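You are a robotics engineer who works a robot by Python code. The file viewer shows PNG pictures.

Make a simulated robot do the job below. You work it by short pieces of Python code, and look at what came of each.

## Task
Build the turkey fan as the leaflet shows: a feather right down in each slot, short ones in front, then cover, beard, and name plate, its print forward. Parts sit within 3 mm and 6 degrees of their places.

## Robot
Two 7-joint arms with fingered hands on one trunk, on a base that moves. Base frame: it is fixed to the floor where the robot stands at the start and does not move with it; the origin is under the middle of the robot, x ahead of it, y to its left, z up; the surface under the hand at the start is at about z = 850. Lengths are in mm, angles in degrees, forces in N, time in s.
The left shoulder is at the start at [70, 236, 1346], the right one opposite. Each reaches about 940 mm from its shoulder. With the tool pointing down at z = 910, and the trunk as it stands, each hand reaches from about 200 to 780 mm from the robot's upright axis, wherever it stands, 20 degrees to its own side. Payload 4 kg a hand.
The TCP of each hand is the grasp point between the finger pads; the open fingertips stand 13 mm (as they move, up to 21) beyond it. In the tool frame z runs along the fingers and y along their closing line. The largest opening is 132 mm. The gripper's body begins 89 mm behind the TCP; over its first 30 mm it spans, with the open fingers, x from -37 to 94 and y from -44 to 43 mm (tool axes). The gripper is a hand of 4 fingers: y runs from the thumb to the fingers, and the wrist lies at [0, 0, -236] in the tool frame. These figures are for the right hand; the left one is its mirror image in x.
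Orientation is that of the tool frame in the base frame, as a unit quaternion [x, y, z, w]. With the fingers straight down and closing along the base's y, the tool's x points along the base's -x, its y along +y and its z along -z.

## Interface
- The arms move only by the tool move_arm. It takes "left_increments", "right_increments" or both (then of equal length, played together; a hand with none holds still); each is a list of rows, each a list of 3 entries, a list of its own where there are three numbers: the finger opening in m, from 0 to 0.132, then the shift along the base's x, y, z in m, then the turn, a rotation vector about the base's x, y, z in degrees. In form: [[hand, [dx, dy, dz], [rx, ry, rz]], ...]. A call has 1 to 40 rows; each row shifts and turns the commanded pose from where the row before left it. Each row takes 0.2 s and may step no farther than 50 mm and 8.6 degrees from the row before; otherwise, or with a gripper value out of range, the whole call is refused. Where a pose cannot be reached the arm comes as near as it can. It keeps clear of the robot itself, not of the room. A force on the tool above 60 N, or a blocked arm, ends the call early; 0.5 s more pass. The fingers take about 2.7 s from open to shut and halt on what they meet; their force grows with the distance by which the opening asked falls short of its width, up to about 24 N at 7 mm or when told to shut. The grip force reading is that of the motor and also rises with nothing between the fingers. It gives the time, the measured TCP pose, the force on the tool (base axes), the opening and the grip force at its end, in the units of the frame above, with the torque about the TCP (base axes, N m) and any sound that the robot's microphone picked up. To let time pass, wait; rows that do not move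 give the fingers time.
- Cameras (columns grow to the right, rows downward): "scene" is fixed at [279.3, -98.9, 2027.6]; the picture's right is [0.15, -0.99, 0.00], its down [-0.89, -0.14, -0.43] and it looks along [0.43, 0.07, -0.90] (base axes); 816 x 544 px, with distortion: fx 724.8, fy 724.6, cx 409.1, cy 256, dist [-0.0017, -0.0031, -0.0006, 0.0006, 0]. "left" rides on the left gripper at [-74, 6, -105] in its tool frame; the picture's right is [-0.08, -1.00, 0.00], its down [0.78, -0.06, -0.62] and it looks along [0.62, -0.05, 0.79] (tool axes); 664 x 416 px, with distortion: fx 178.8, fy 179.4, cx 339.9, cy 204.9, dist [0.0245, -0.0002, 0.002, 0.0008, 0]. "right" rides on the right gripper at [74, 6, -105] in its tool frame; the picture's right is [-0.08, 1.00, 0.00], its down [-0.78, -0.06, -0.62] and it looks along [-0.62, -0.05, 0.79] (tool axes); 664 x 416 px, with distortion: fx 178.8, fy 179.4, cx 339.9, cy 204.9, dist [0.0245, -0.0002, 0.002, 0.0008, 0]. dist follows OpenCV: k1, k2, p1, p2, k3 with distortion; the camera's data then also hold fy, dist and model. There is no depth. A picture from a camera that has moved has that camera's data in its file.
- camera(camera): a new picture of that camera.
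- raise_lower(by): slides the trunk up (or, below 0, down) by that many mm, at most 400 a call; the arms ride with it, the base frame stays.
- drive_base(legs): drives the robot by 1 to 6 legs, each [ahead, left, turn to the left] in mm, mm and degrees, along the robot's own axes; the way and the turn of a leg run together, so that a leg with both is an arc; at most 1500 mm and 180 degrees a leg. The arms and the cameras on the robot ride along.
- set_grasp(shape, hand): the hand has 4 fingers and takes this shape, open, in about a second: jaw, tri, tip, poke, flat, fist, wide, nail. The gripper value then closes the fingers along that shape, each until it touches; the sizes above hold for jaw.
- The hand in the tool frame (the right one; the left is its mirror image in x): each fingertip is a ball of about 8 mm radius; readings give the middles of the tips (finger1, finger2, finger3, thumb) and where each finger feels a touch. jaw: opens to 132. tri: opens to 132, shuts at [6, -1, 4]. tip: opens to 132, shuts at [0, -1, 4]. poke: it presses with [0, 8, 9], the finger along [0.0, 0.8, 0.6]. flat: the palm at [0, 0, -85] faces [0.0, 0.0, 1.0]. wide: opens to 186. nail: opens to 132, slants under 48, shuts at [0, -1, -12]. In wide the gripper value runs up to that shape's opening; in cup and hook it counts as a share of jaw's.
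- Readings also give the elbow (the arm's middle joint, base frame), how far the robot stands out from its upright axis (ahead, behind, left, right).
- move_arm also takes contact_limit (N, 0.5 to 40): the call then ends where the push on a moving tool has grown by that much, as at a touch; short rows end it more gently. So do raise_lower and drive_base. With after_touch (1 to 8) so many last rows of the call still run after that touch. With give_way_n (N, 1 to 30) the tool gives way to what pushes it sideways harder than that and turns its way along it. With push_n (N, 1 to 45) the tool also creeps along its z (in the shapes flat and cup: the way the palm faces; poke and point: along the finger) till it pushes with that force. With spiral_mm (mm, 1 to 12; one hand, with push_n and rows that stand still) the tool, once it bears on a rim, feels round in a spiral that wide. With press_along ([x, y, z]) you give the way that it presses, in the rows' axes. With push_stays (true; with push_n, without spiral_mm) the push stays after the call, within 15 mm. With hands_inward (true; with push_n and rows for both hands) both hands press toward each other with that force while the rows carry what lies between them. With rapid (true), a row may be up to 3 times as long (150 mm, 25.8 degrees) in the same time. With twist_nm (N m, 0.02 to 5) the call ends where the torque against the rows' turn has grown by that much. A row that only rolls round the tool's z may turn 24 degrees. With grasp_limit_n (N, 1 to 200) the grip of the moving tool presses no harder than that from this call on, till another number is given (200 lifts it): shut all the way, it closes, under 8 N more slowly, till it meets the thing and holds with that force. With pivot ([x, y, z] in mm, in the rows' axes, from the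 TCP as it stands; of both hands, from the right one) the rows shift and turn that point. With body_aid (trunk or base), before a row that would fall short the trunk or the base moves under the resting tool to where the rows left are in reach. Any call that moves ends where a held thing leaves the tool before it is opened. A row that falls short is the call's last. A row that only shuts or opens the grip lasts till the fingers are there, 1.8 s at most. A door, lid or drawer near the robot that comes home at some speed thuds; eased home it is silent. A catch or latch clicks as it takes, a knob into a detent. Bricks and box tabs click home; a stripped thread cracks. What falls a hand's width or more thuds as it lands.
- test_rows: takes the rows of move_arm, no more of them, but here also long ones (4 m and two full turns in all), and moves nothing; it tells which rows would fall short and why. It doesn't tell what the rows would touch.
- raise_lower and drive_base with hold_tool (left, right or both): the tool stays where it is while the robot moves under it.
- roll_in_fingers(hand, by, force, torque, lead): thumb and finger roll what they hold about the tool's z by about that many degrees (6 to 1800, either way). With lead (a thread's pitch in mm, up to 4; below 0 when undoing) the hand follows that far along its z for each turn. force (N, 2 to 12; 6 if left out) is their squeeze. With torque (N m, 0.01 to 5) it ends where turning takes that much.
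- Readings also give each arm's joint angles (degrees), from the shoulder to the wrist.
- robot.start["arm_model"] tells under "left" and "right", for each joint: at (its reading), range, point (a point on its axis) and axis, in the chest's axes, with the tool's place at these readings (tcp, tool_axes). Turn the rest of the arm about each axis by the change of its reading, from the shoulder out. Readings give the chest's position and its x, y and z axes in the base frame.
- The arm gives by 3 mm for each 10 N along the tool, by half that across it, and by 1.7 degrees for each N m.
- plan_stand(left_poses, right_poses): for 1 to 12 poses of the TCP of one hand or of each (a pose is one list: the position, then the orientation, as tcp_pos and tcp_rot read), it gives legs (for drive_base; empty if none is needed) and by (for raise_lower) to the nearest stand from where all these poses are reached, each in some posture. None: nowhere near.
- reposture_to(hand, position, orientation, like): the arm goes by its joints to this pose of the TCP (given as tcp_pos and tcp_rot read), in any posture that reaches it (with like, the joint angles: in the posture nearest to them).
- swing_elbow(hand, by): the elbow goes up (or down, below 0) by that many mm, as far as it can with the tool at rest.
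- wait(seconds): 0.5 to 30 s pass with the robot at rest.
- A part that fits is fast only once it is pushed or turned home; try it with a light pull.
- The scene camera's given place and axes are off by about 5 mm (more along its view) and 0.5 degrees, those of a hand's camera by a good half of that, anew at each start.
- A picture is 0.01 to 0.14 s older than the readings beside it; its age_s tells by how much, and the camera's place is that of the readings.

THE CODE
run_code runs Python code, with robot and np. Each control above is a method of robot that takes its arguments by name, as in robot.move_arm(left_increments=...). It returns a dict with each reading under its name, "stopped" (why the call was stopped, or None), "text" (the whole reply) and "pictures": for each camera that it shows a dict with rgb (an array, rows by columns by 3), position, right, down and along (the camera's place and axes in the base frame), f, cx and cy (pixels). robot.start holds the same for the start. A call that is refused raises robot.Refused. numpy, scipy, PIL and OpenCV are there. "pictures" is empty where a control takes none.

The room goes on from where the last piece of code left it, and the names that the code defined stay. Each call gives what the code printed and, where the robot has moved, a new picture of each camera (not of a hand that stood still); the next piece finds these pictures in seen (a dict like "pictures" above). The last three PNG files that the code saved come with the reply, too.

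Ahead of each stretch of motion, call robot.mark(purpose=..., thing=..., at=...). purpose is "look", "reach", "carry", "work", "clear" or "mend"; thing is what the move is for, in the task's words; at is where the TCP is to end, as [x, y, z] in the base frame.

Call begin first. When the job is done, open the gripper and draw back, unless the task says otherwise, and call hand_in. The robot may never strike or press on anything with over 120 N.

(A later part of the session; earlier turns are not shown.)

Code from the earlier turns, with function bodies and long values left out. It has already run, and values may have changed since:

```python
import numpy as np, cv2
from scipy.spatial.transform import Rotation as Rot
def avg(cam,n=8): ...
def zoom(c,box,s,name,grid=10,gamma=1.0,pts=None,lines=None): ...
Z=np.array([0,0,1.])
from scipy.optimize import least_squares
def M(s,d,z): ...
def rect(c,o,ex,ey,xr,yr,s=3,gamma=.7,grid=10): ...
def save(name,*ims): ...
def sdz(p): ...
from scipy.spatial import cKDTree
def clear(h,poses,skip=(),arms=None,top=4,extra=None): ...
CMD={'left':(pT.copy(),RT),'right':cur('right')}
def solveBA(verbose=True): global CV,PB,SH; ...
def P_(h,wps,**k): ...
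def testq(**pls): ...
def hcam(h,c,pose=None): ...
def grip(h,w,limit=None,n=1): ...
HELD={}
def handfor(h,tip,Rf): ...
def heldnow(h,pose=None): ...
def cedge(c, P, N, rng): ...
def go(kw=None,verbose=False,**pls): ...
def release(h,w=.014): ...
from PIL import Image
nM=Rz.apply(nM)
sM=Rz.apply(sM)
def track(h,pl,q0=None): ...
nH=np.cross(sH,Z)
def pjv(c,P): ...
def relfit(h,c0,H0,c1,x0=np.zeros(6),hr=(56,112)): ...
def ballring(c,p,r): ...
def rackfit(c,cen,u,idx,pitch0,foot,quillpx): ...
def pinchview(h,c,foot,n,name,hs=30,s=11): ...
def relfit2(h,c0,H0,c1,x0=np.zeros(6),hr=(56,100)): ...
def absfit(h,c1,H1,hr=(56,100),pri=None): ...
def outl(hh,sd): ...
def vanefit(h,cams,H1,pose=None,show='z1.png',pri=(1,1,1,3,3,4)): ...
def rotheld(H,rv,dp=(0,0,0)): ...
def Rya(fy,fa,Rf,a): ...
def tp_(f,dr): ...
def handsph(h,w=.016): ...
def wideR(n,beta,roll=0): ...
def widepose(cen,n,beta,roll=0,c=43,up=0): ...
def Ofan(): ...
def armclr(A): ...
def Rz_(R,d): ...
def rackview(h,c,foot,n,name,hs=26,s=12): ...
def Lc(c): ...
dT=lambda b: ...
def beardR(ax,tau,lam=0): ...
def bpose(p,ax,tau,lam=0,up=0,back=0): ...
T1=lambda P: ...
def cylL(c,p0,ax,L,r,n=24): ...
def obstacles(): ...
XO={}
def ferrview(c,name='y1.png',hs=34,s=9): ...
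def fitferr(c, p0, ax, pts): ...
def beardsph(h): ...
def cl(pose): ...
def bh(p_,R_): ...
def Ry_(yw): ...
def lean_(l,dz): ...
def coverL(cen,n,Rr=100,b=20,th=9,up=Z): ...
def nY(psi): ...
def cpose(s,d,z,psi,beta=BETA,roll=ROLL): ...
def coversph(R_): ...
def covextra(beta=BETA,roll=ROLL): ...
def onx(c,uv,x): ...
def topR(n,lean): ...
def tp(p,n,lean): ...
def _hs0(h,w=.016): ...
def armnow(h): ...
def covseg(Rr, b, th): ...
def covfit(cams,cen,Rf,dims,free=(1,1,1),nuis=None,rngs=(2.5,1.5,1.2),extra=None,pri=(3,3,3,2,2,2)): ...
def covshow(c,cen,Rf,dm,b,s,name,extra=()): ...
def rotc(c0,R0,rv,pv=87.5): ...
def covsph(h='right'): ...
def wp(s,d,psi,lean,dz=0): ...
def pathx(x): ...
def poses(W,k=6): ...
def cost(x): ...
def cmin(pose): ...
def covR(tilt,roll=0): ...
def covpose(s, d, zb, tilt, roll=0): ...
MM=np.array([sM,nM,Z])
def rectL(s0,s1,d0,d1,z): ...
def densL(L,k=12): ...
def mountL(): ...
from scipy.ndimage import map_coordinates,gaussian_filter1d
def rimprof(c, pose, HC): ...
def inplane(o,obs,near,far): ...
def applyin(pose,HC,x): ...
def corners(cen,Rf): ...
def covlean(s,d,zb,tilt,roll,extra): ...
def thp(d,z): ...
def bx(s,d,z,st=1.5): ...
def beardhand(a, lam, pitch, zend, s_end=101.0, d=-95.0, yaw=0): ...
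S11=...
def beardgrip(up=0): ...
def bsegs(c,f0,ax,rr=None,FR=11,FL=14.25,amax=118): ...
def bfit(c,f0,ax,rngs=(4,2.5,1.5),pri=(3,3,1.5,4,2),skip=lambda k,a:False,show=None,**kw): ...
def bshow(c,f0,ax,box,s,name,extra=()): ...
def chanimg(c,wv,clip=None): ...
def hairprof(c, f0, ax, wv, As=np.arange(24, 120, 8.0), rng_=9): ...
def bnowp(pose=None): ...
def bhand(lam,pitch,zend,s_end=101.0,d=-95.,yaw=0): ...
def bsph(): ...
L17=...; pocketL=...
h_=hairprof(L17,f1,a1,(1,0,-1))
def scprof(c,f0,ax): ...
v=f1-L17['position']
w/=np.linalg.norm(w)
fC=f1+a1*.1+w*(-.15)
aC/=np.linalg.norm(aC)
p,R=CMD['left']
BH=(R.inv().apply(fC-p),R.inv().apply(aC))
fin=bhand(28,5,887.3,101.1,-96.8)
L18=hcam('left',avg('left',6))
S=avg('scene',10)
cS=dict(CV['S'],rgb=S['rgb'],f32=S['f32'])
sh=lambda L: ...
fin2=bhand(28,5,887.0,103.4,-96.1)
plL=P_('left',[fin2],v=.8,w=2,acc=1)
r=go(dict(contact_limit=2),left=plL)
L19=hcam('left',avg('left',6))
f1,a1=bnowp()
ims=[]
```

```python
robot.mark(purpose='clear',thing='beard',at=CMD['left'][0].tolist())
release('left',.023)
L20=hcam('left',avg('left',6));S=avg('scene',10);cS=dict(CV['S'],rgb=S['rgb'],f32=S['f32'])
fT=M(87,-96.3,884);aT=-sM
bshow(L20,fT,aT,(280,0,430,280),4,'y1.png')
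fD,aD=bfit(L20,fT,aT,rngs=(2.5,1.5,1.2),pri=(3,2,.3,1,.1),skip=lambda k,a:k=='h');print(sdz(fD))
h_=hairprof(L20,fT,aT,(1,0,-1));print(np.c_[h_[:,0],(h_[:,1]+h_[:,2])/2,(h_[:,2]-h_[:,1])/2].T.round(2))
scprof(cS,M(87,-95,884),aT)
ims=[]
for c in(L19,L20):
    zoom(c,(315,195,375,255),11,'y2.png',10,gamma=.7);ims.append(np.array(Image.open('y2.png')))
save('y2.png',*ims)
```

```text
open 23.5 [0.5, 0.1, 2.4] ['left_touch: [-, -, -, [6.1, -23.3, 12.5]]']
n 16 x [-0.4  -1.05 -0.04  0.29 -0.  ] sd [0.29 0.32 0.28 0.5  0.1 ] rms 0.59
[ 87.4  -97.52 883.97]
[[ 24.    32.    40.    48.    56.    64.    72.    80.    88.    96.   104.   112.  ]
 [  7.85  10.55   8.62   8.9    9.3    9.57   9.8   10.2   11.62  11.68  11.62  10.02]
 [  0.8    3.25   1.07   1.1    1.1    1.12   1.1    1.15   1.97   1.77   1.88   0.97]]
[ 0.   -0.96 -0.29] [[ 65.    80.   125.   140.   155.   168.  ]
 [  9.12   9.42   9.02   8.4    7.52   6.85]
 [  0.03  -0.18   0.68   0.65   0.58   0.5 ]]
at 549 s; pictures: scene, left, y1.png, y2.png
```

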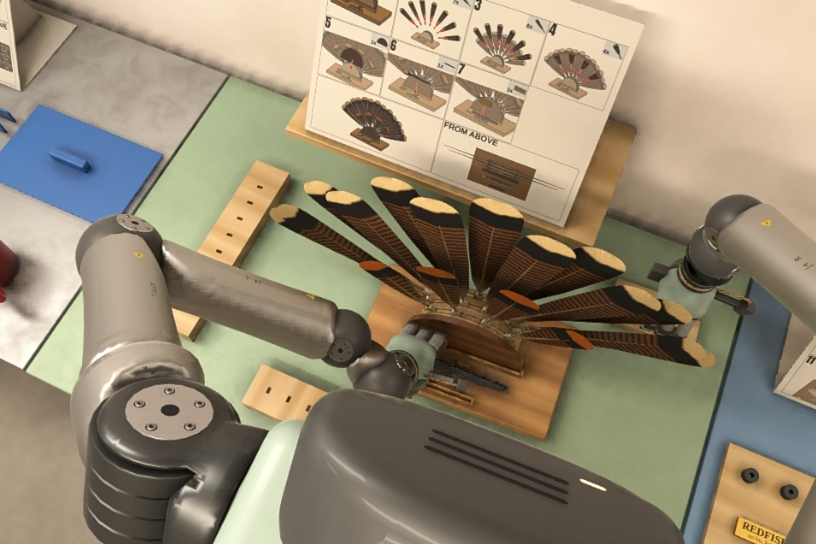

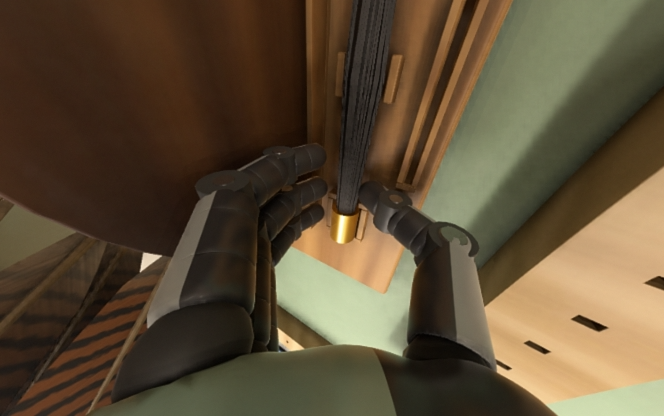

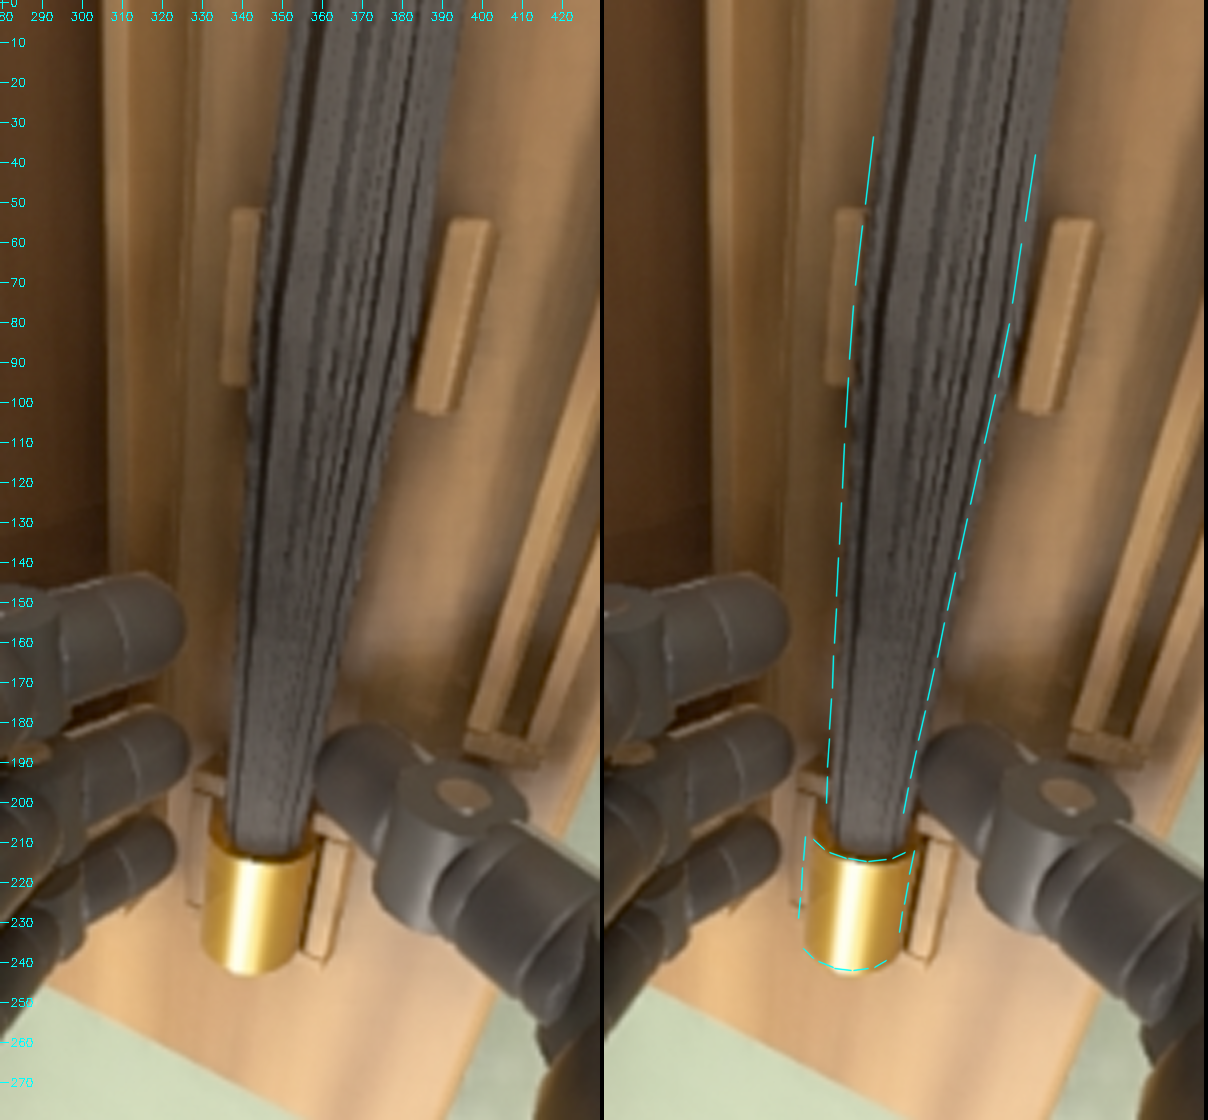

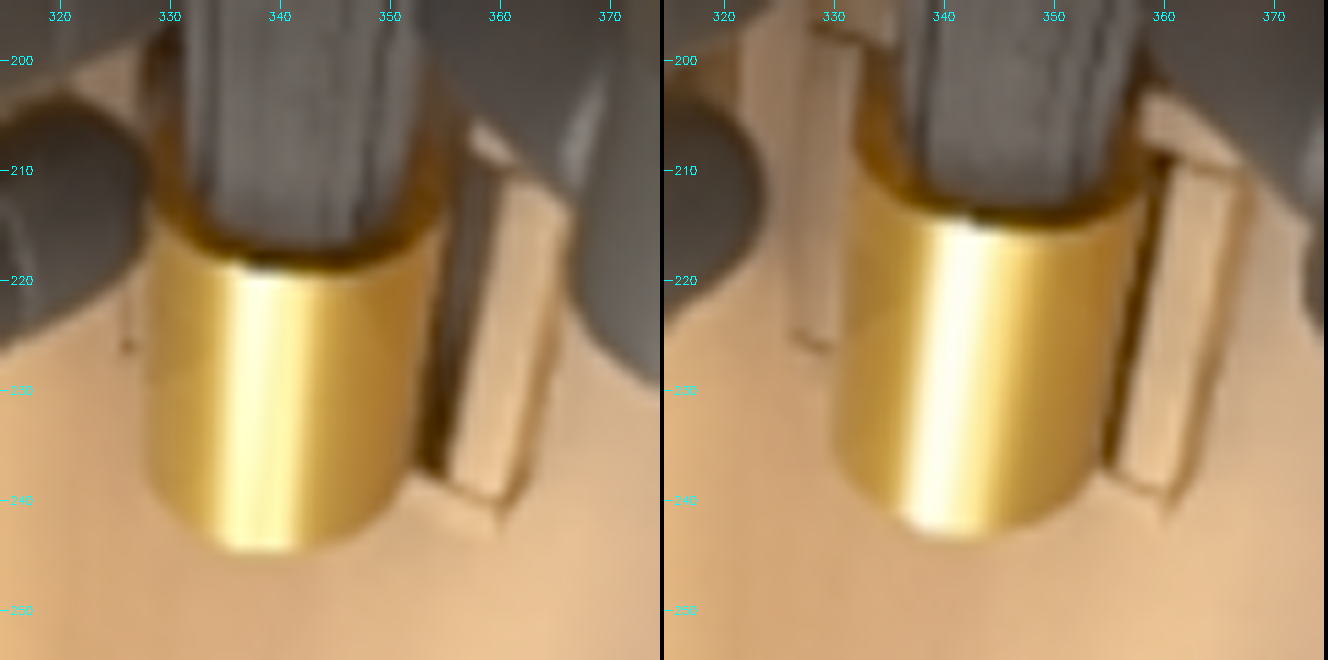

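```python
XO['beard']=np.array([M(87-a,-95.5+r_*np.cos(t),884+r_*np.sin(t)) for a in np.arange(-14,178,3.) for r_ in[np.interp(a,[-14,14,14.1,95,177],[11,11,7.4,10.5,7])] for t in np.linspace(0,np.pi,9)])
p,R=CMD['left'];park=beardhand(33,12,0,985,370,-150,-15)
wps=[(p+Z*13-nM*3,R,.023),(p+Z*48-nM*22+sM*12,R,.026),(*beardhand(33,20,0,965,230,-140,-6),.04),(*park,.05)]
plL=P_('left',wps,v=[6,14,28,24],w=3,blend=18);print(len(plL))
As=track('left',plL);clear('left',plL[:5],top=5,skip=('base',));clear('left',plL[5:],arms=As[5:],top=6)
if testq(left=plL):
    robot.mark(purpose='clear',thing='beard',at=park[0].tolist())
    r=go(left=plL)
S=avg('scene',12);S12=dict(CV['S'],rgb=S['rgb'],f32=S['f32']);R34=hcam('right',avg('right',8))
print(sdz(R34['position']))
save('y1.png',np.vstack([rect(R34,M(0,0,z),-sM,nM,(230,340),(90,125),s=10,gamma=.7) for z in(891.5,871)]))
zoom(S12,(380,300,540,410),8,'y2.png',10,gamma=.7,lines=cylL(S12,M(101.2,-95,884),-sM,28.5,11))
```

```text
20
left track margins [24, 24, 24, 23, 22, 19, 17, 15, 12, 10, 9, 8, 8, 8, 9, 10, 11, 13, 14, 14] end q [ 46.  94. -82. 130. -46. -23. 102.]
left clear [('beard', 0.9, 0, 45), ('btop', 1.0, 0, 45), ('pchan', 2.7, 0, 48), ('cover_', 3.4, 0, 34), ('pocket', 4.0, 0, 45)]
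left clear [('cover_', 12.4, 0, 34), ('pchan', 18.5, 0, 45), ('beard', 19.8, 0, 45), ('pocket', 21.2, 0, 45), ('btop', 25.5, 0, 45), ('base', 25.7, 0, 45)]
['every row is in reach']
left rows 19 err [ 1.12 -0.1  -1.31] [-0.27  0.04 -0.09]
stopped: None clock 553.9
left pos [626.7, 212.1, 988.1] rot [0.848, 0.519, 0.053, 0.091] F [-0.5, -1.0, 0.2] w 49.0 gf 0.0 q [48.8, 94.4, -84.7, 130.2, -46.8, -22.7, 102.1] elbow [422.9, 442.8, 1435.9]
[-355.35   98.51 1036.07]
at 554 s; pictures: scene, left, y1.png, y2.png
```

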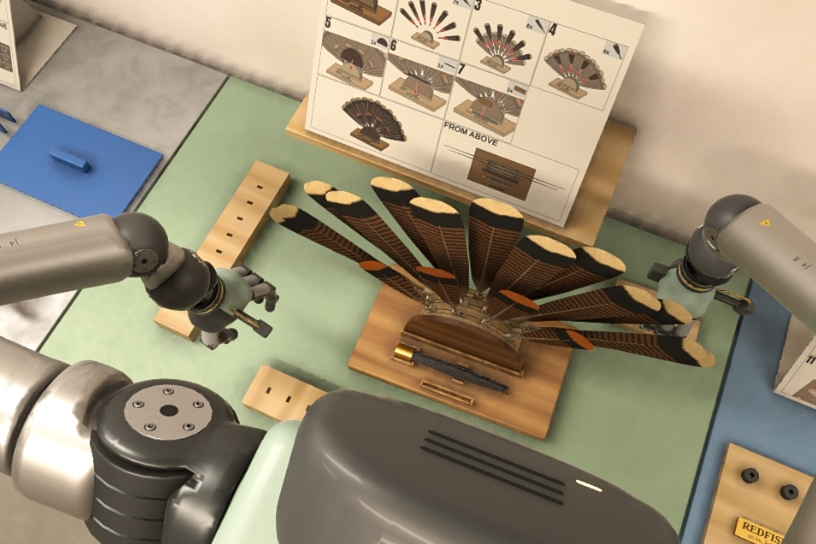

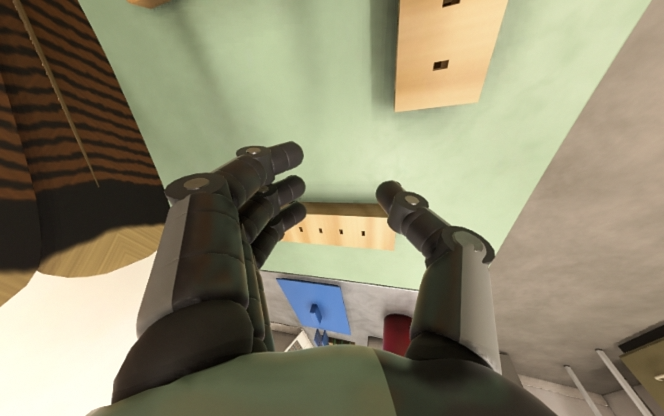

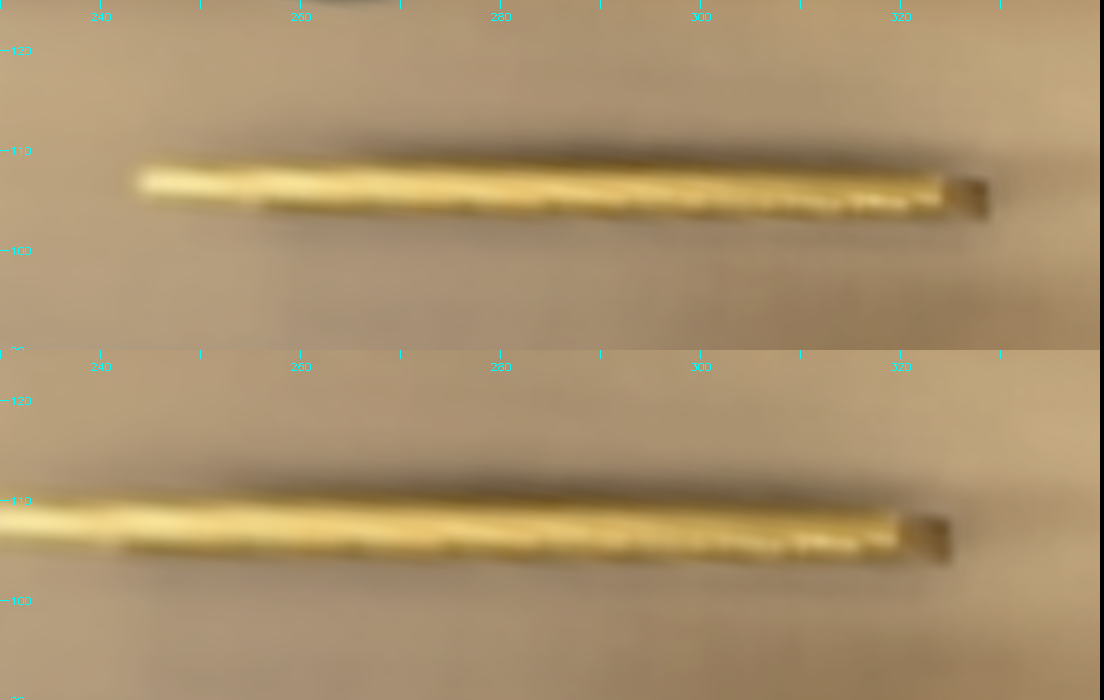

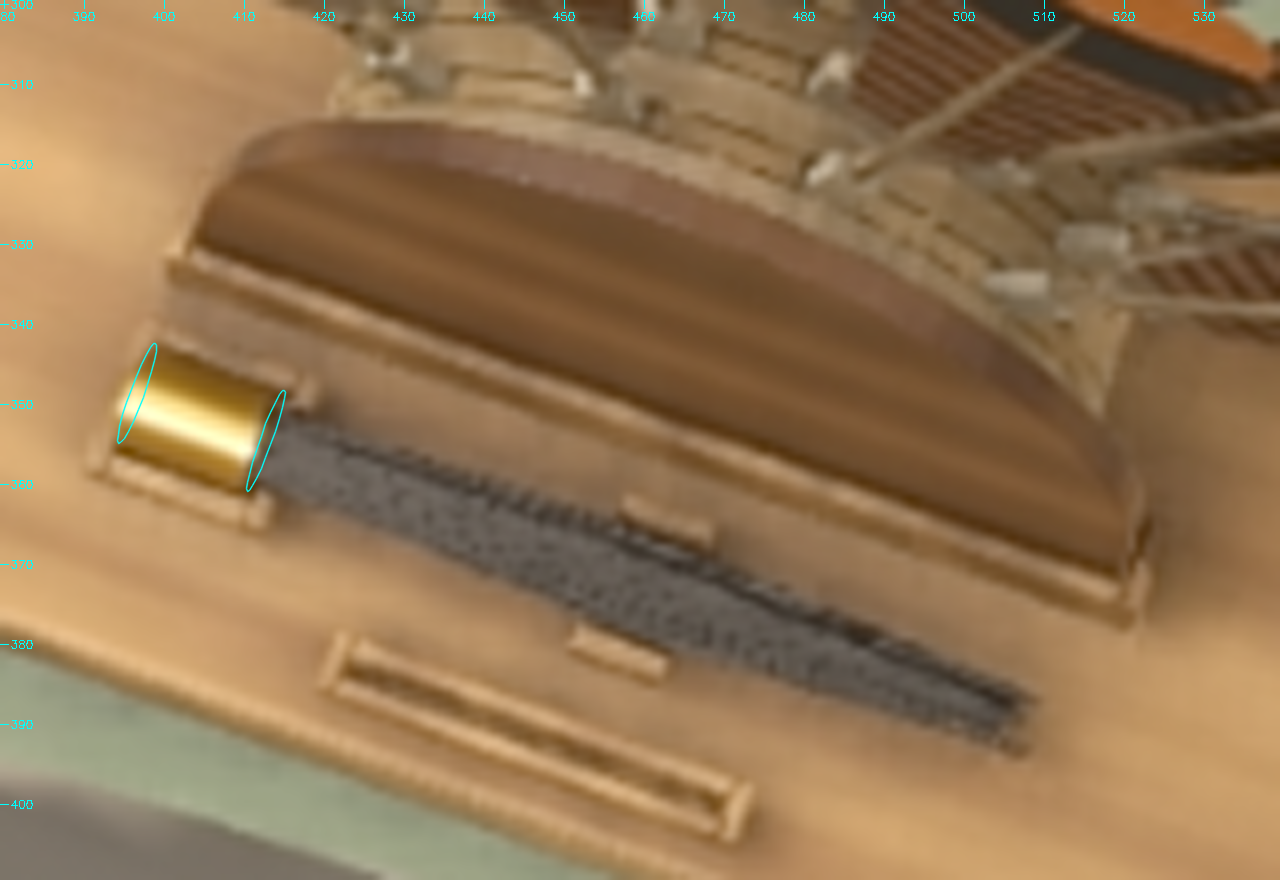

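```python
gP=tp(M(-284.0,106.1,885.3),nY(0),0)
clear('right',[(*gP,.02),(*gP,.004)],top=4)
plR=P_('right',[(*tp(M(-284.0,106.1,898),nY(0),0),.02),(*gP,.018)],v=[9,4],w=2,blend=3,acc=1.5)
robot.mark(purpose='reach',thing='name plate',at=gP[0].tolist())
r=go(dict(contact_limit=4),right=plR)
R35=hcam('right',avg('right',6))
def plateL(top,n,e,H=30,Lh=40,th=3):
    t=np.cross(e,n);return [densL(np.array([top+sd*n*th/2+t*a+e*b for a,b in((-Lh,0),(Lh,0),(Lh,-H),(-Lh,-H),(-Lh,0))]),5) for sd in(-1,1)]
topP=M(-284,106.1,891.5)
zoom(R35,(290,90,400,250),6,'y1.png',10,gamma=.7);i0=np.array(Image.open('y1.png'))
zoom(R35,(290,90,400,250),6,'y1.png',0,gamma=.7,lines=[pjv(R35,x) for x in plateL(topP,nH,Z,20.5)]);save('y1.png',i0,np.array(Image.open('y1.png')))
```

```text
right clear [('plate', 0.4, 1, 0), ('holder', 5.7, 1, 45), ('table', 25.3, 0, 45), ('b-2', 56.1, 1, 66)]
right rows 8 err [ 0.21 -0.48 -1.9 ] [ 0.23 -0.11  0.18]
stopped: None clock 556.3
right pos [760.9, -438.4, 887.7] rot [-0.624, 0.781, 0.001, 0.002] F [0.0, -0.5, -0.6] w 18.5 gf 0.0 q [80.1, 18.7, -123.0, 60.4, -53.2, 8.4, -43.0] elbow [530.0, -509.8, 1363.4]
at 556 s; pictures: scene, right, y1.png
```

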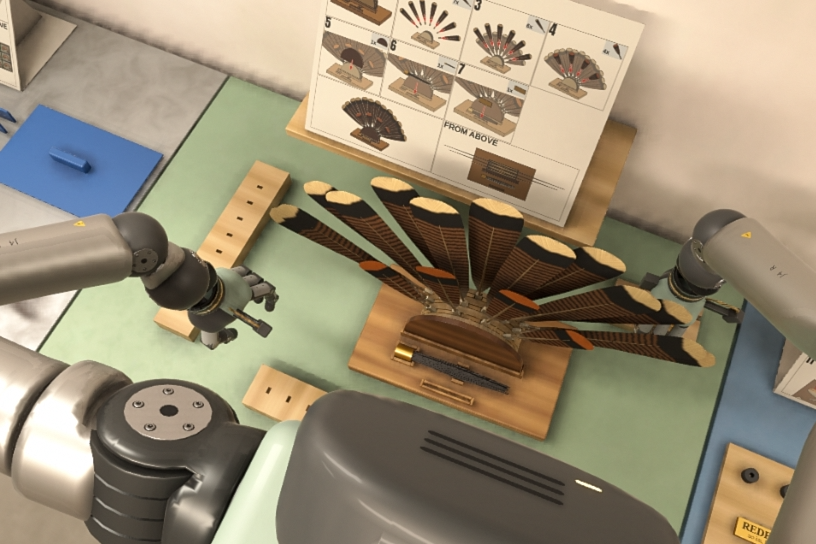

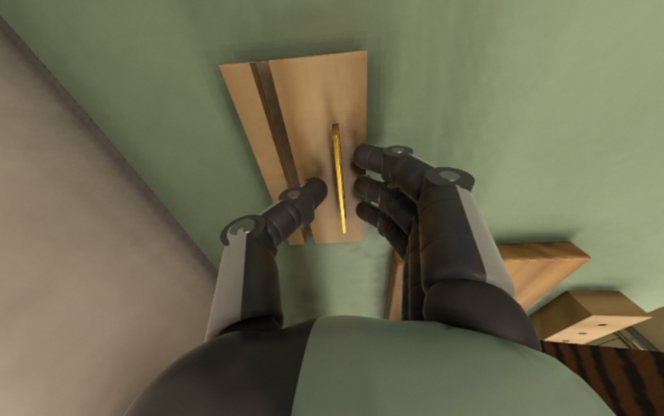

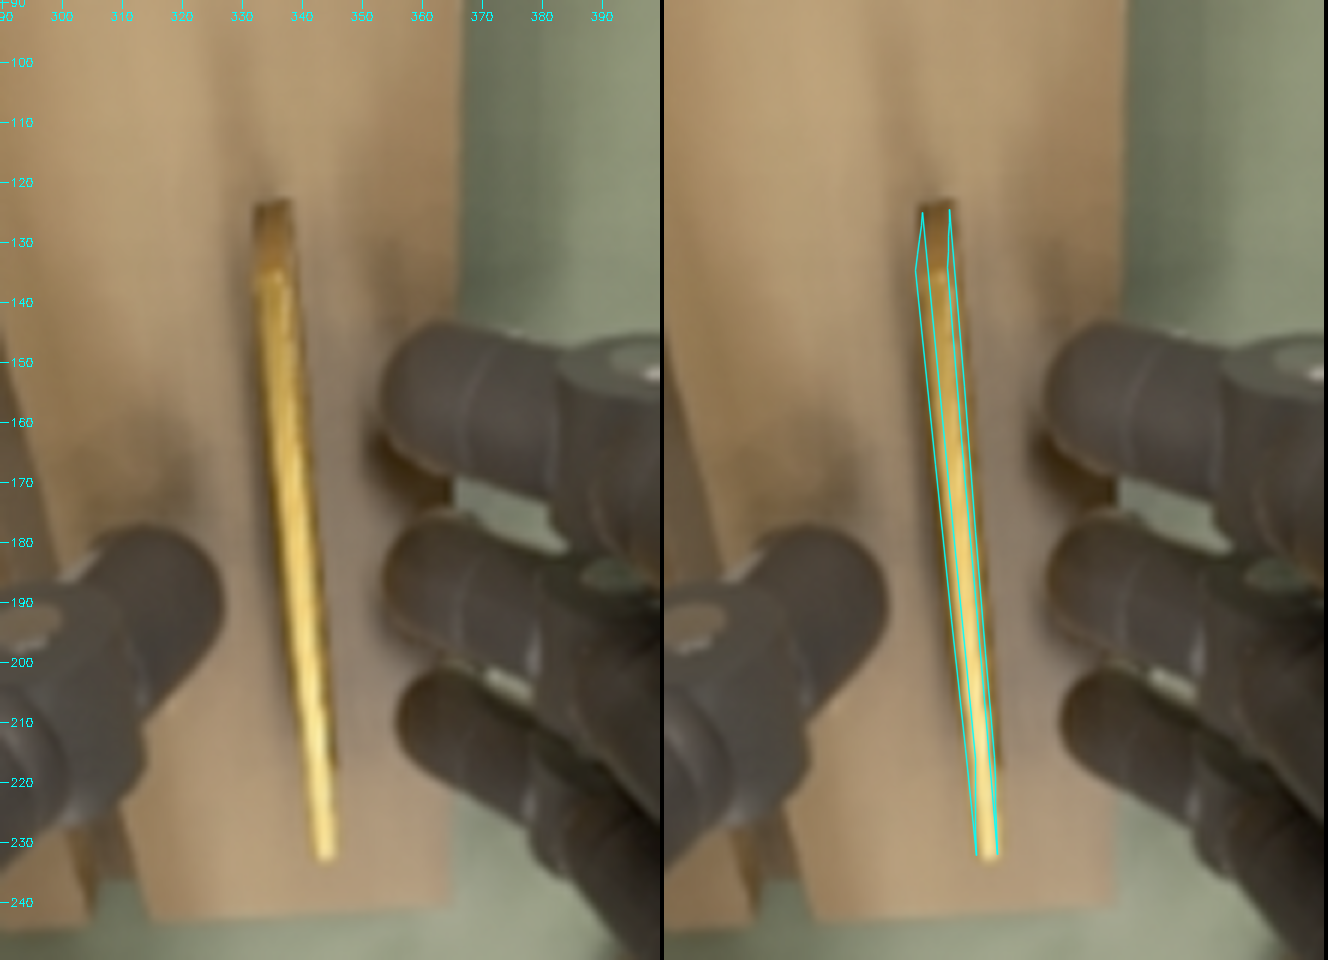

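```python
r=grip('right',0,10)
R36=hcam('right',avg('right',6));pose36=CMD['right']
p,R=CMD['right']
ok=abs(np.array(r['right_wrist_force'])).max()<4
if ok:
    robot.mark(purpose='carry',thing='name plate',at=(p+Z*30).tolist())
    r=go(dict(contact_limit=8),right=P_('right',[(p+Z*12,R),(p+Z*30,R)],v=[3,6],w=2,blend=2,acc=1.5))
    print(r['text'][r['text'].find('right_tcp'):][:420])
    R37=hcam('right',avg('right',6));pose37=CMD['right']
    ims=[]
    for c in(R36,R37):
        zoom(c,(290,90,400,250),6,'y1.png',10,gamma=.7);ims.append(np.array(Image.open('y1.png')))
    save('y1.png',*ims)
```

```text
right_tcp_pos: [760.8, -438.5, 887.8]
right_tcp_rot: [-0.624, 0.781, 0.001, 0.002]
right_wrist_force: [0.6, 0.1, 0.0]
right_mean force: [-0.22, 0.01, 0.33]
right_ft_torque: [-0.05, 0.01, 0.01]
right_grip_width: 0.1
right_gripper_force: 9.7
right_shape: jaw
right_fingertips: [[22.9, 7.4, 4.9], [0.0, 5.9, 5.4], [-23.3, 5.7, 5.0], [0.1, -9.7, 3.2]]
right_touch: [[23.5, 1.2, 5.1], [0.2, 0.1, 4.6], [-23.0, 0.2, 5.4], [-0.4, -3.6, 3.0]]
right_joint angles: [80.1, 18.7, -123.0, 60.5, -53.2, 8.4, -43.0]
right_elbow: [530.0, -509.8, 1363.4]
right joints allow a turn about the tool's z of: [360.0, -140.0]
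stops so far: 1
right rows 9 err [-2.19 -0.38 -0.6 ] [ 0.14 -0.18  0.02]
stopped: None clock 560.2
right pos [758.5, -438.3, 919.0] rot [-0.623, 0.782, 0.0, 0.002] F [-0.7, 0.1, 0.9] w 0.7 gf 10.5 q [83.6, 21.2, -121.7, 66.0, -55.8, 7.5, -41.6] elbow [526.1, -525.2, 1385.4]
right_tcp_pos: [758.5, -438.3, 919.0]
right_tcp_rot: [-0.623, 0.782, 0.0, 0.002]
right_wrist_force: [-0.7, 0.1, 0.9]
right_ft_torque: [-0.02, 0.01, -0.02]
right_grip_width: 0.7
right_gripper_force: 10.5
right_shape: jaw
right_fingertips: [[22.9, 7.4, 4.9], [0.0, 5.9, 5.4], [-23.3, 5.7, 5.0], [0.1, -9.7, 3.2]]
right_touch: [[24.1, 0.8, 4.8], [-0.1, -0.1, 4.5], [-23.3, -0.2, 4.2], [0.6, -2.5, 3.8]]
right_joint angles:
at 560 s; pictures: scene, right, y1.png
```

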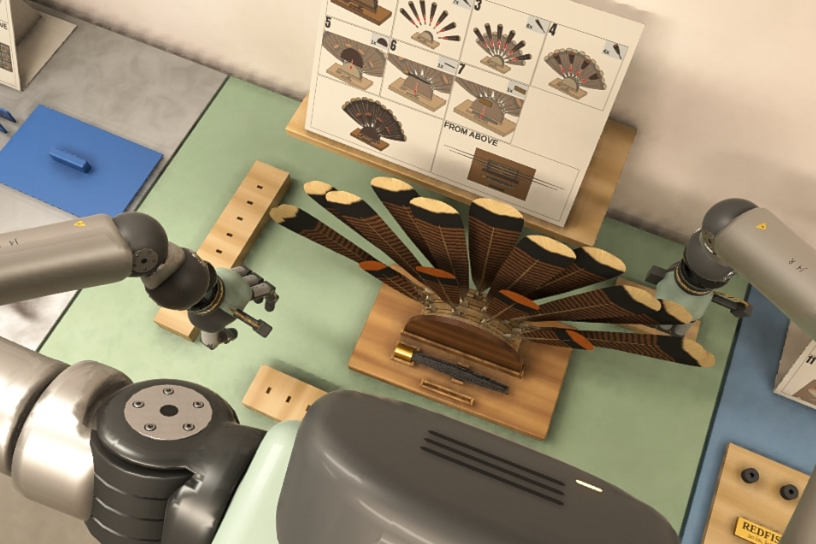

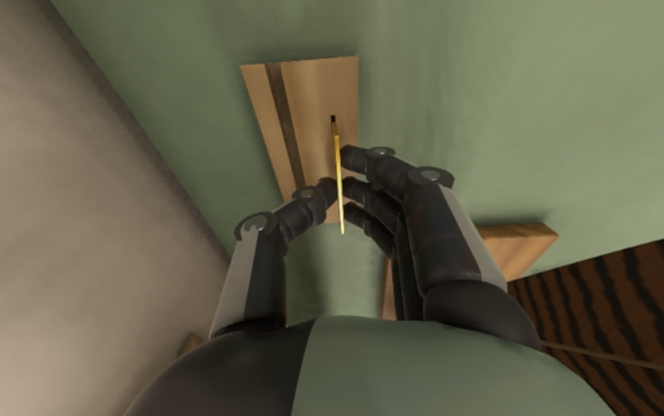

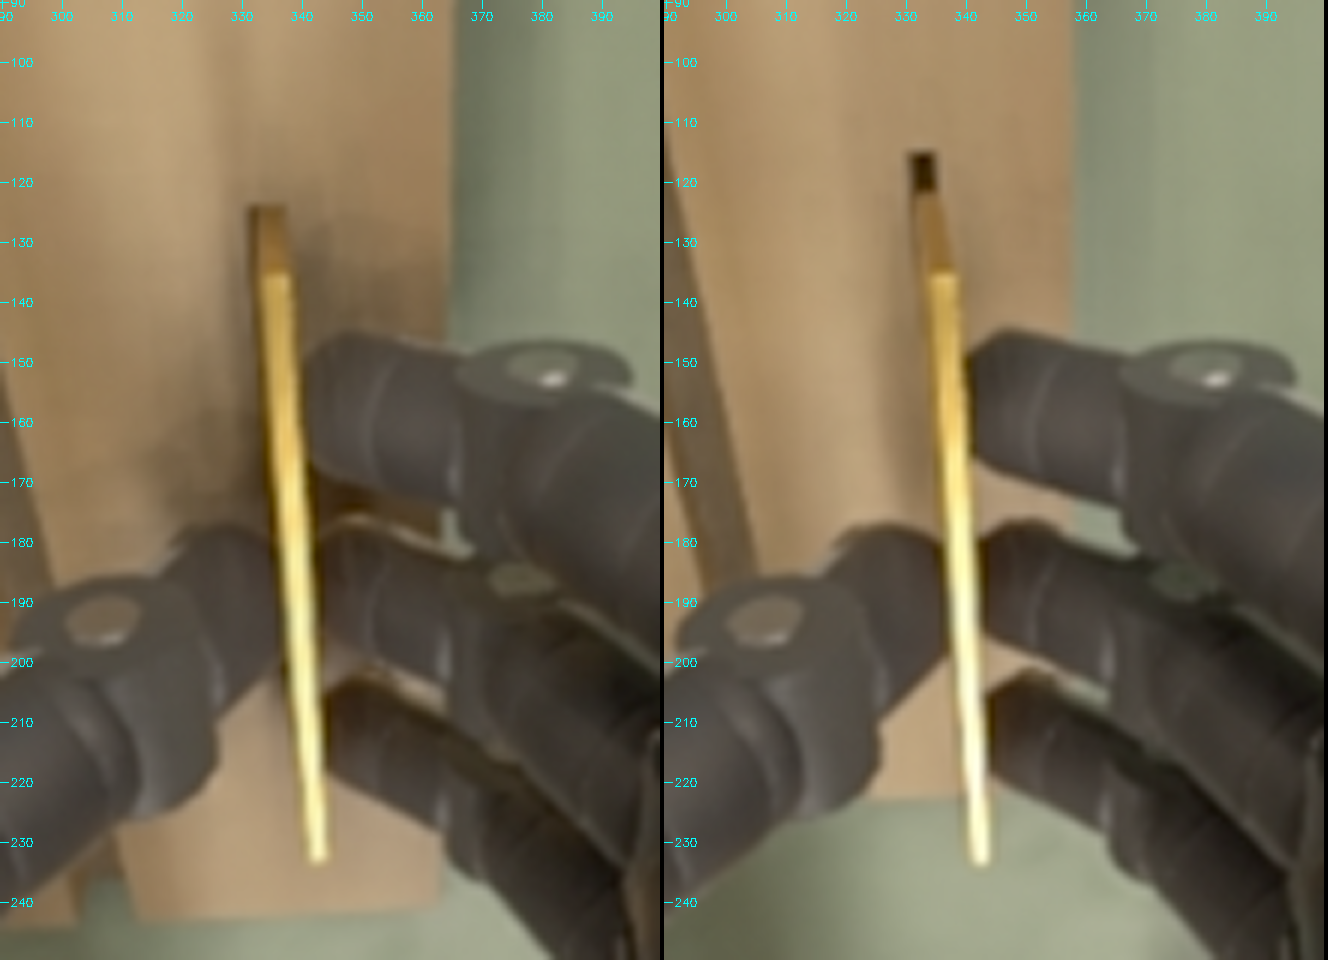

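```python
def psegs(top,Rf,H,Lh=40,th=3):
    n,t,e=Rf.as_matrix().T;o=[]
    for sd in(-1,1):
        for a in np.arange(-34,38,8.):o.append(('top',sd,np.array([top+sd*n*th/2+t*(a+k) for k in(-3,3)])))
        for b in(5,12,19):o.append(('side',sd,np.array([top+sd*n*th/2-t*Lh-e*(b+k) for k in(0,6)])))
    for nm,q in(('near',top-t*Lh),('far',top+t*Lh),('bot',top-t*Lh-e*H)):o.append((nm,0,np.array([q-n*.7,q+n*.7])))
    return o
def pfit(c,top,Rf,H,rngs=(2,1.3,1),pri=(2,1,.4,1,8,2,2),skip=lambda k,sd,P:False):
    un=lambda x:(top+Rf.apply(x[:3]),Rf*Rot.from_rotvec(np.radians(x[3:6])),H+x[6]);x=np.zeros(7)
    for rng_ in rngs:
        ms=[]
        for j,(k,sd,P) in enumerate(psegs(*un(x))):
            if skip(k,sd,P):continue
            A_,B_=pjv(c,P);T_=(B_-A_)/np.linalg.norm(B_-A_);N=np.array([-T_[1],T_[0]]);m=cedge(c,np.linspace(A_,B_,7),N,rng_)
            if m and m[1]>4:ms.append((j,(A_+B_)/2+N*m[0],N,k,sd))
        def f(x):
            sg=psegs(*un(x));r_=np.array([(pjv(c,sg[j][2].mean(0))[0]-q)@N/.25 for j,q,N,_,_ in ms]);return np.r_[r_/(1+(r_/1.5)**2)**.3,x/pri]
        s=least_squares(f,x);x=s.x
    print('n',len(ms),'x',x.round(2),'sd',np.sqrt(np.diag(np.linalg.inv(s.jac.T@s.jac))).round(2),'rms',s.fun.std().round(2),[(m[3],m[4],round(float(v),1)) for m,v in zip(ms,s.fun) if m[3]!='top'])
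    return un(x)
def pshow(c,top,Rf,H,box,s,name,extra=()):
    n,t,e=Rf.as_matrix().T;zoom(c,box,s,name,10,gamma=.7);i0=np.array(Image.open(name));zoom(c,box,s,name,0,gamma=.7,lines=[pjv(c,x) for x in plateL(top,n,e,H)]+list(extra));save(name,i0,np.array(Image.open(name)))
RfP=Rot.from_matrix(np.c_[nH,np.cross(Z,nH),Z])
t35,Rf35,H35=pfit(R35,topP,RfP,21,pri=(2,1,.4,1,8,2,2));print(sdz(t35))
t37,Rf37,H37=pfit(R37,t35+Z*30,Rf35*Rot.from_euler('y',-4,degrees=True),28.5);print(sdz(t37),H37,(MM@Rf37.as_matrix()).T.round(3))
pshow(R37,t37,Rf37,H37,(315,105,365,245),7,'y1.png')
for nm in('S0','S8'):
    c=dict(CV['S'],rgb=globals()[nm]['rgb']);print(pjv(c,topP))
ims=[rect(dict(CV['S'],rgb=globals()[nm]['rgb']),M(0,104.5,0),-sM,Z,(225,345),(850,905),s=8,gamma=.8,grid=0) for nm in('S0','S8')]
save('y2.png',np.vstack(ims))
```

```text
n 26 x [-0.37  0.26  0.22 -0.01 -2.91 -0.05  3.96] sd [0.06 0.2  0.37 0.49 0.46 0.14 1.16] rms 0.91 [('side', -1, -0.1), ('side', -1, -0.9), ('side', 1, 0.1), ('side', 1, 1.1), ('side', 1, -0.0), ('near', 0, 0.4), ('far', 0, 1.2), ('bot', 0, -0.9)]
[-283.73  105.73  891.72]
n 26 x [ 0.21  0.24  0.19  0.3  -0.68 -1.5   2.47] sd [0.07 0.19 0.36 0.45 0.56 0.17 1.25] rms 1.09 [('side', -1, -0.1), ('side', -1, -1.7), ('side', 1, 0.0), ('side', 1, 2.1), ('side', 1, -0.0), ('near', 0, 0.2), ('far', 0, 1.1), ('bot', 0, -0.5)]
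[-283.49  105.92  921.93] 30.973656094838475 [[-0.04  0.99  0.13]
 [ 1.    0.04  0.01]
 [-0.   -0.13  0.99]]
[[655.07 318.9 ]]
[[655.07 318.9 ]]
at 560 s; pictures: y1.png, y2.png
```

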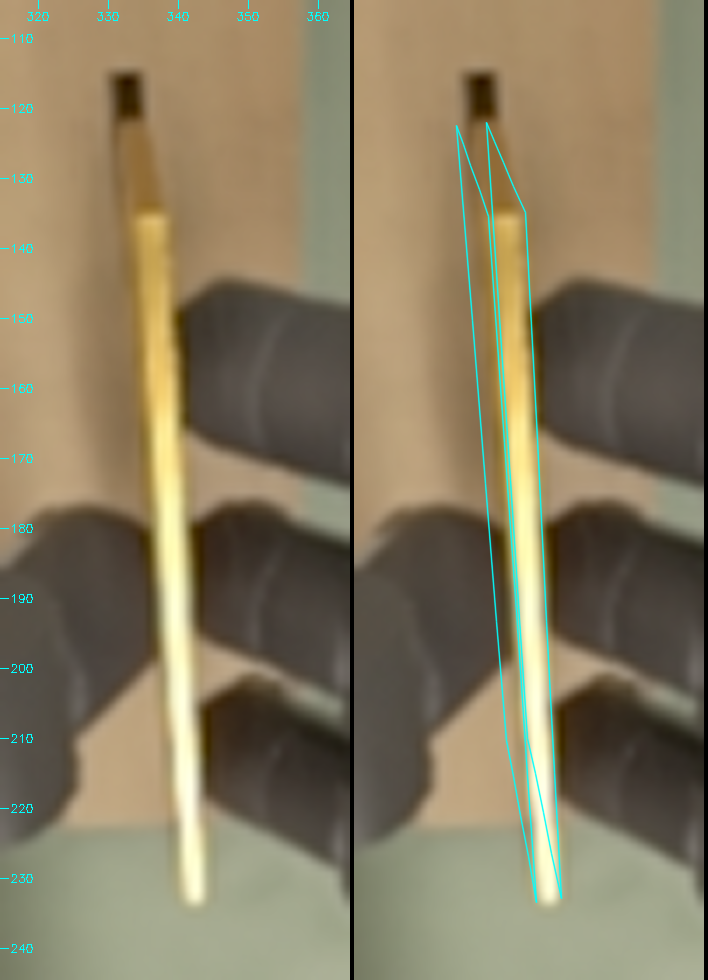

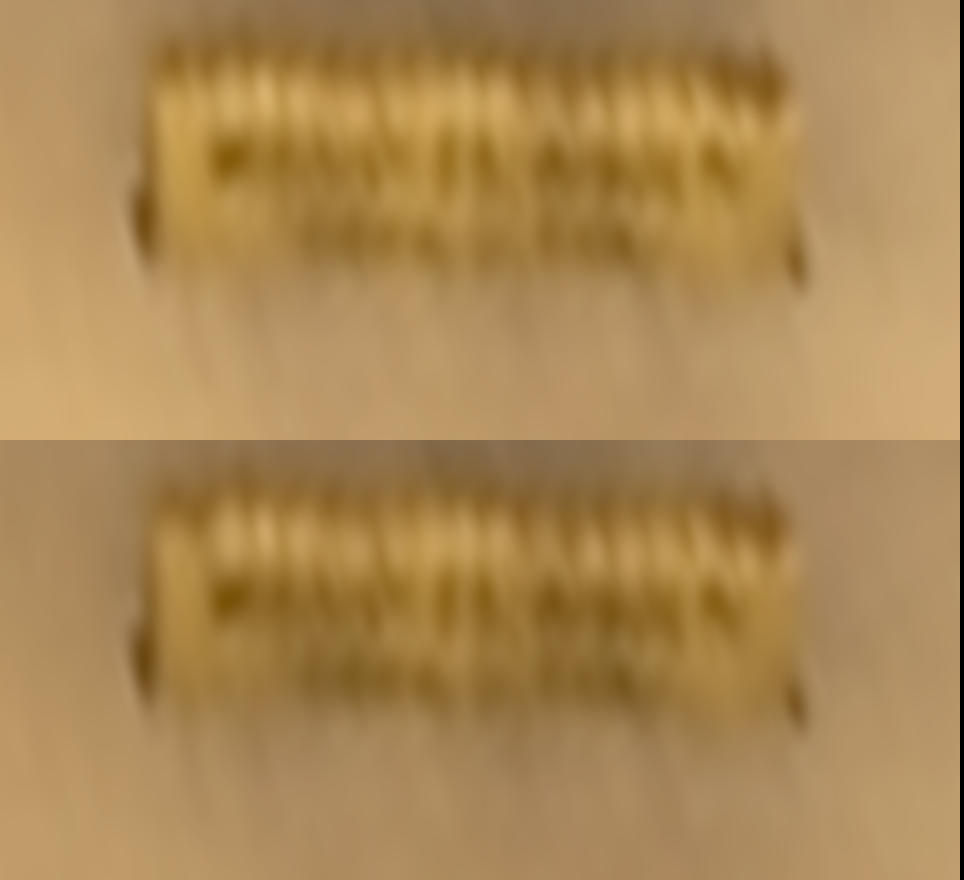

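```python
p,R=CMD['right'];RfH=Rf37*Rot.from_euler('y',2.3,degrees=True);print((MM@RfH.as_matrix()).T.round(3))
HP=30.;HELD['right']=(R.inv().apply(t37-p),R.inv()*RfH)
def ppose(s,d,zb,tilt=0,roll=0,yaw=0):
    Rf=Rot.from_euler('z',yaw,degrees=True)*covR(tilt,roll);return handfor('right',M(s,d,zb)+Rf.apply([0,0,HP]),Rf)
def psph():
    t,Ro=HELD['right'];P=[[0,y,z] for y in np.arange(-38,39,4) for z in(-28,-15,-2)];return np.c_[t+Ro.apply(P),np.full(len(P),2.)]
XO.pop('plate',None)
x=ppose(0,-133.4,875.5);print(sdz(x[0]),MM@x[1].as_matrix());clear('right',[(*x,.004),(*x,.012)],top=5,skip=('base',))
hovP=ppose(0,-133.4,893)
Wp3=[(-300,108,955,0,0),(-385,92,1000,-10,0),(-462,15,1035,-15,0),(-440,-75,1030,-8,0),(-290,-145,990,0,-2)]
wps=[tp(M(*w[:3]),nY(w[3]),w[4]) for w in Wp3]+[ppose(-30,-136,922),hovP]
plR=P_('right',wps,v=[14,26,30,30,34,32,10],w=4,blend=32);print(len(plR))
As=track('right',plR);clear('right',[(p_,R_,.004) for p_,R_,_ in plR],arms=As,extra=psph(),top=8)
TA=cKDTree(np.vstack([v for k,v in obstacles().items() if k!='table']));Sx=np.r_[handsph('right',.004),psph()];cl_=[round(cmin(x)) for x in plR];print(cl_)
if min(cl_[2:-6])>=25 and testq(right=plR):
    robot.mark(purpose='carry',thing='name plate',at=hovP[0].tolist())
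    r=go(right=plR);print(r['text'][r['text'].find('right_tcp'):][:420])
    R38=hcam('right',avg('right',8));pose38=CMD['right'];S=avg('scene',10);cS=dict(CV['S'],rgb=S['rgb'],f32=S['f32'])
    def pchanL(z=883.5): return [densL(rectL(-41.3,41.3,-136,-130.8,z),6),densL(rectL(-45.3,45.3,-139.5,-127.3,z),6)]
    tq,Rq=heldnow('right');pshow(R38,tq,Rq,HP,(310,95,370,245),7,'y1.png',extra=[pjv(R38,x) for x in pchanL()])
    zoom(cS,(400,350,500,420),12,'y2.png',10,gamma=.7)
```

```text
[[-0.04  0.99  0.09]
 [ 1.    0.04  0.01]
 [-0.   -0.09  1.  ]]
[  -0.55 -134.41  903.26] [[-1.   -0.03 -0.01]
 [ 0.03 -1.   -0.09]
 [ 0.01  0.09 -1.  ]]
right clear [('pchan', 6.0, 0, 45), ('beard', 8.1, 1, 46), ('pocket', 8.9, 1, 45), ('cover_', 11.2, 1, 56), ('btop', 15.6, 1, 45)]
35
right track margins [26, 27, 26, 25, 24, 23, 22, 21, 20, 20, 19, 18, 17, 17, 16, 16, 17, 17, 18, 18, 18, 19, 19, 20, 20, 20, 21, 21, 21, 20, 19, 18, 17, 16, 16] end q [  80.   -7. -118.   88.  -63.   -4.    3.]
right clear [('pchan', 9.7, 34, 73), ('cover_', 13.1, 34, 56), ('base', 20.3, 34, 70), ('btop', 20.3, 34, 100), ('holder', 20.7, 0, 70), ('beard', 22.9, 34, 45), ('pocket', 23.6, 34, 88), ('b-2', 28.1, 0, 132)]
[21, 23, 29, 40, 52, 53, 49, 46, 43, 35, 38, 53, 69, 66, 69, 78, 69, 57, 57, 62, 69, 69, 64, 50, 46, 45, 38, 21, 16, 15, 15, 14, 14, 11, 10]
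at 560 s; pictures: none, as the robot has not moved
```

```python
Wp3[-1]=(-290,-155,990,0,-2)
wps=[tp(M(*w[:3]),nY(w[3]),w[4]) for w in Wp3]+[ppose(-22,-147,920),hovP]
plR=P_('right',wps,v=[14,26,30,30,34,32,9],w=4,blend=28);cl_=[round(cmin(x)) for x in plR];print(len(plR),cl_)
if min(cl_[2:-6])>=22 and testq(right=plR):
    robot.mark(purpose='carry',thing='name plate',at=hovP[0].tolist())
    r=go(right=plR);print(r['text'][r['text'].find('right_tcp'):][:420])
    R38=hcam('right',avg('right',8));pose38=CMD['right'];S=avg('scene',10);cS=dict(CV['S'],rgb=S['rgb'],f32=S['f32'])
    def pchanL(z=883.5): return [densL(rectL(-41.3,41.3,-136,-130.8,z),6),densL(rectL(-45.3,45.3,-139.5,-127.3,z),6)]
    tq,Rq=heldnow('right');pshow(R38,tq,Rq,HP,(310,95,370,245),7,'y1.png',extra=[pjv(R38,x) for x in pchanL()])
    zoom(cS,(400,350,500,420),12,'y2.png',10,gamma=.7)
```

```text
36 [21, 23, 29, 40, 52, 53, 49, 46, 45, 36, 36, 50, 67, 67, 67, 77, 77, 63, 63, 65, 76, 80, 78, 67, 59, 57, 55, 40, 29, 25, 24, 21, 18, 14, 11, 10]
['every row is in reach']
right rows 35 err [ 0.02 -0.34 -2.56] [ 0.33 -0.15  0.07]
stopped: None clock 567.4
right pos [585.4, -111.2, 918.2] rot [-0.639, 0.767, 0.035, -0.029] F [0.2, -0.9, -0.3] w 0.8 gf 9.6 q [77.9, -5.4, -115.7, 88.2, -65.0, -6.2, 0.9] elbow [566.7, -370.0, 1350.9]
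right_tcp_pos: [585.4, -111.2, 918.2]
right_tcp_rot: [-0.639, 0.767, 0.035, -0.029]
right_wrist_force: [0.2, -0.9, -0.3]
right_ft_torque: [0.0, 0.01, 0.02]
right_grip_width: 0.8
right_gripper_force: 9.6
right_shape: jaw
right_fingertips: [[22.9, 7.4, 4.9], [0.0, 5.9, 5.4], [-23.3, 5.7, 5.0], [0.1, -9.7, 3.2]]
right_touch: [[23.2, 0.7, 3.5], [-0.3, 0.1, 5.0], [-22.9, 0.0, 4.1], [-0.2, -3.1, 4.6]]
right_joint angles: [
at 567 s; pictures: scene, right, y1.png, y2.png
```

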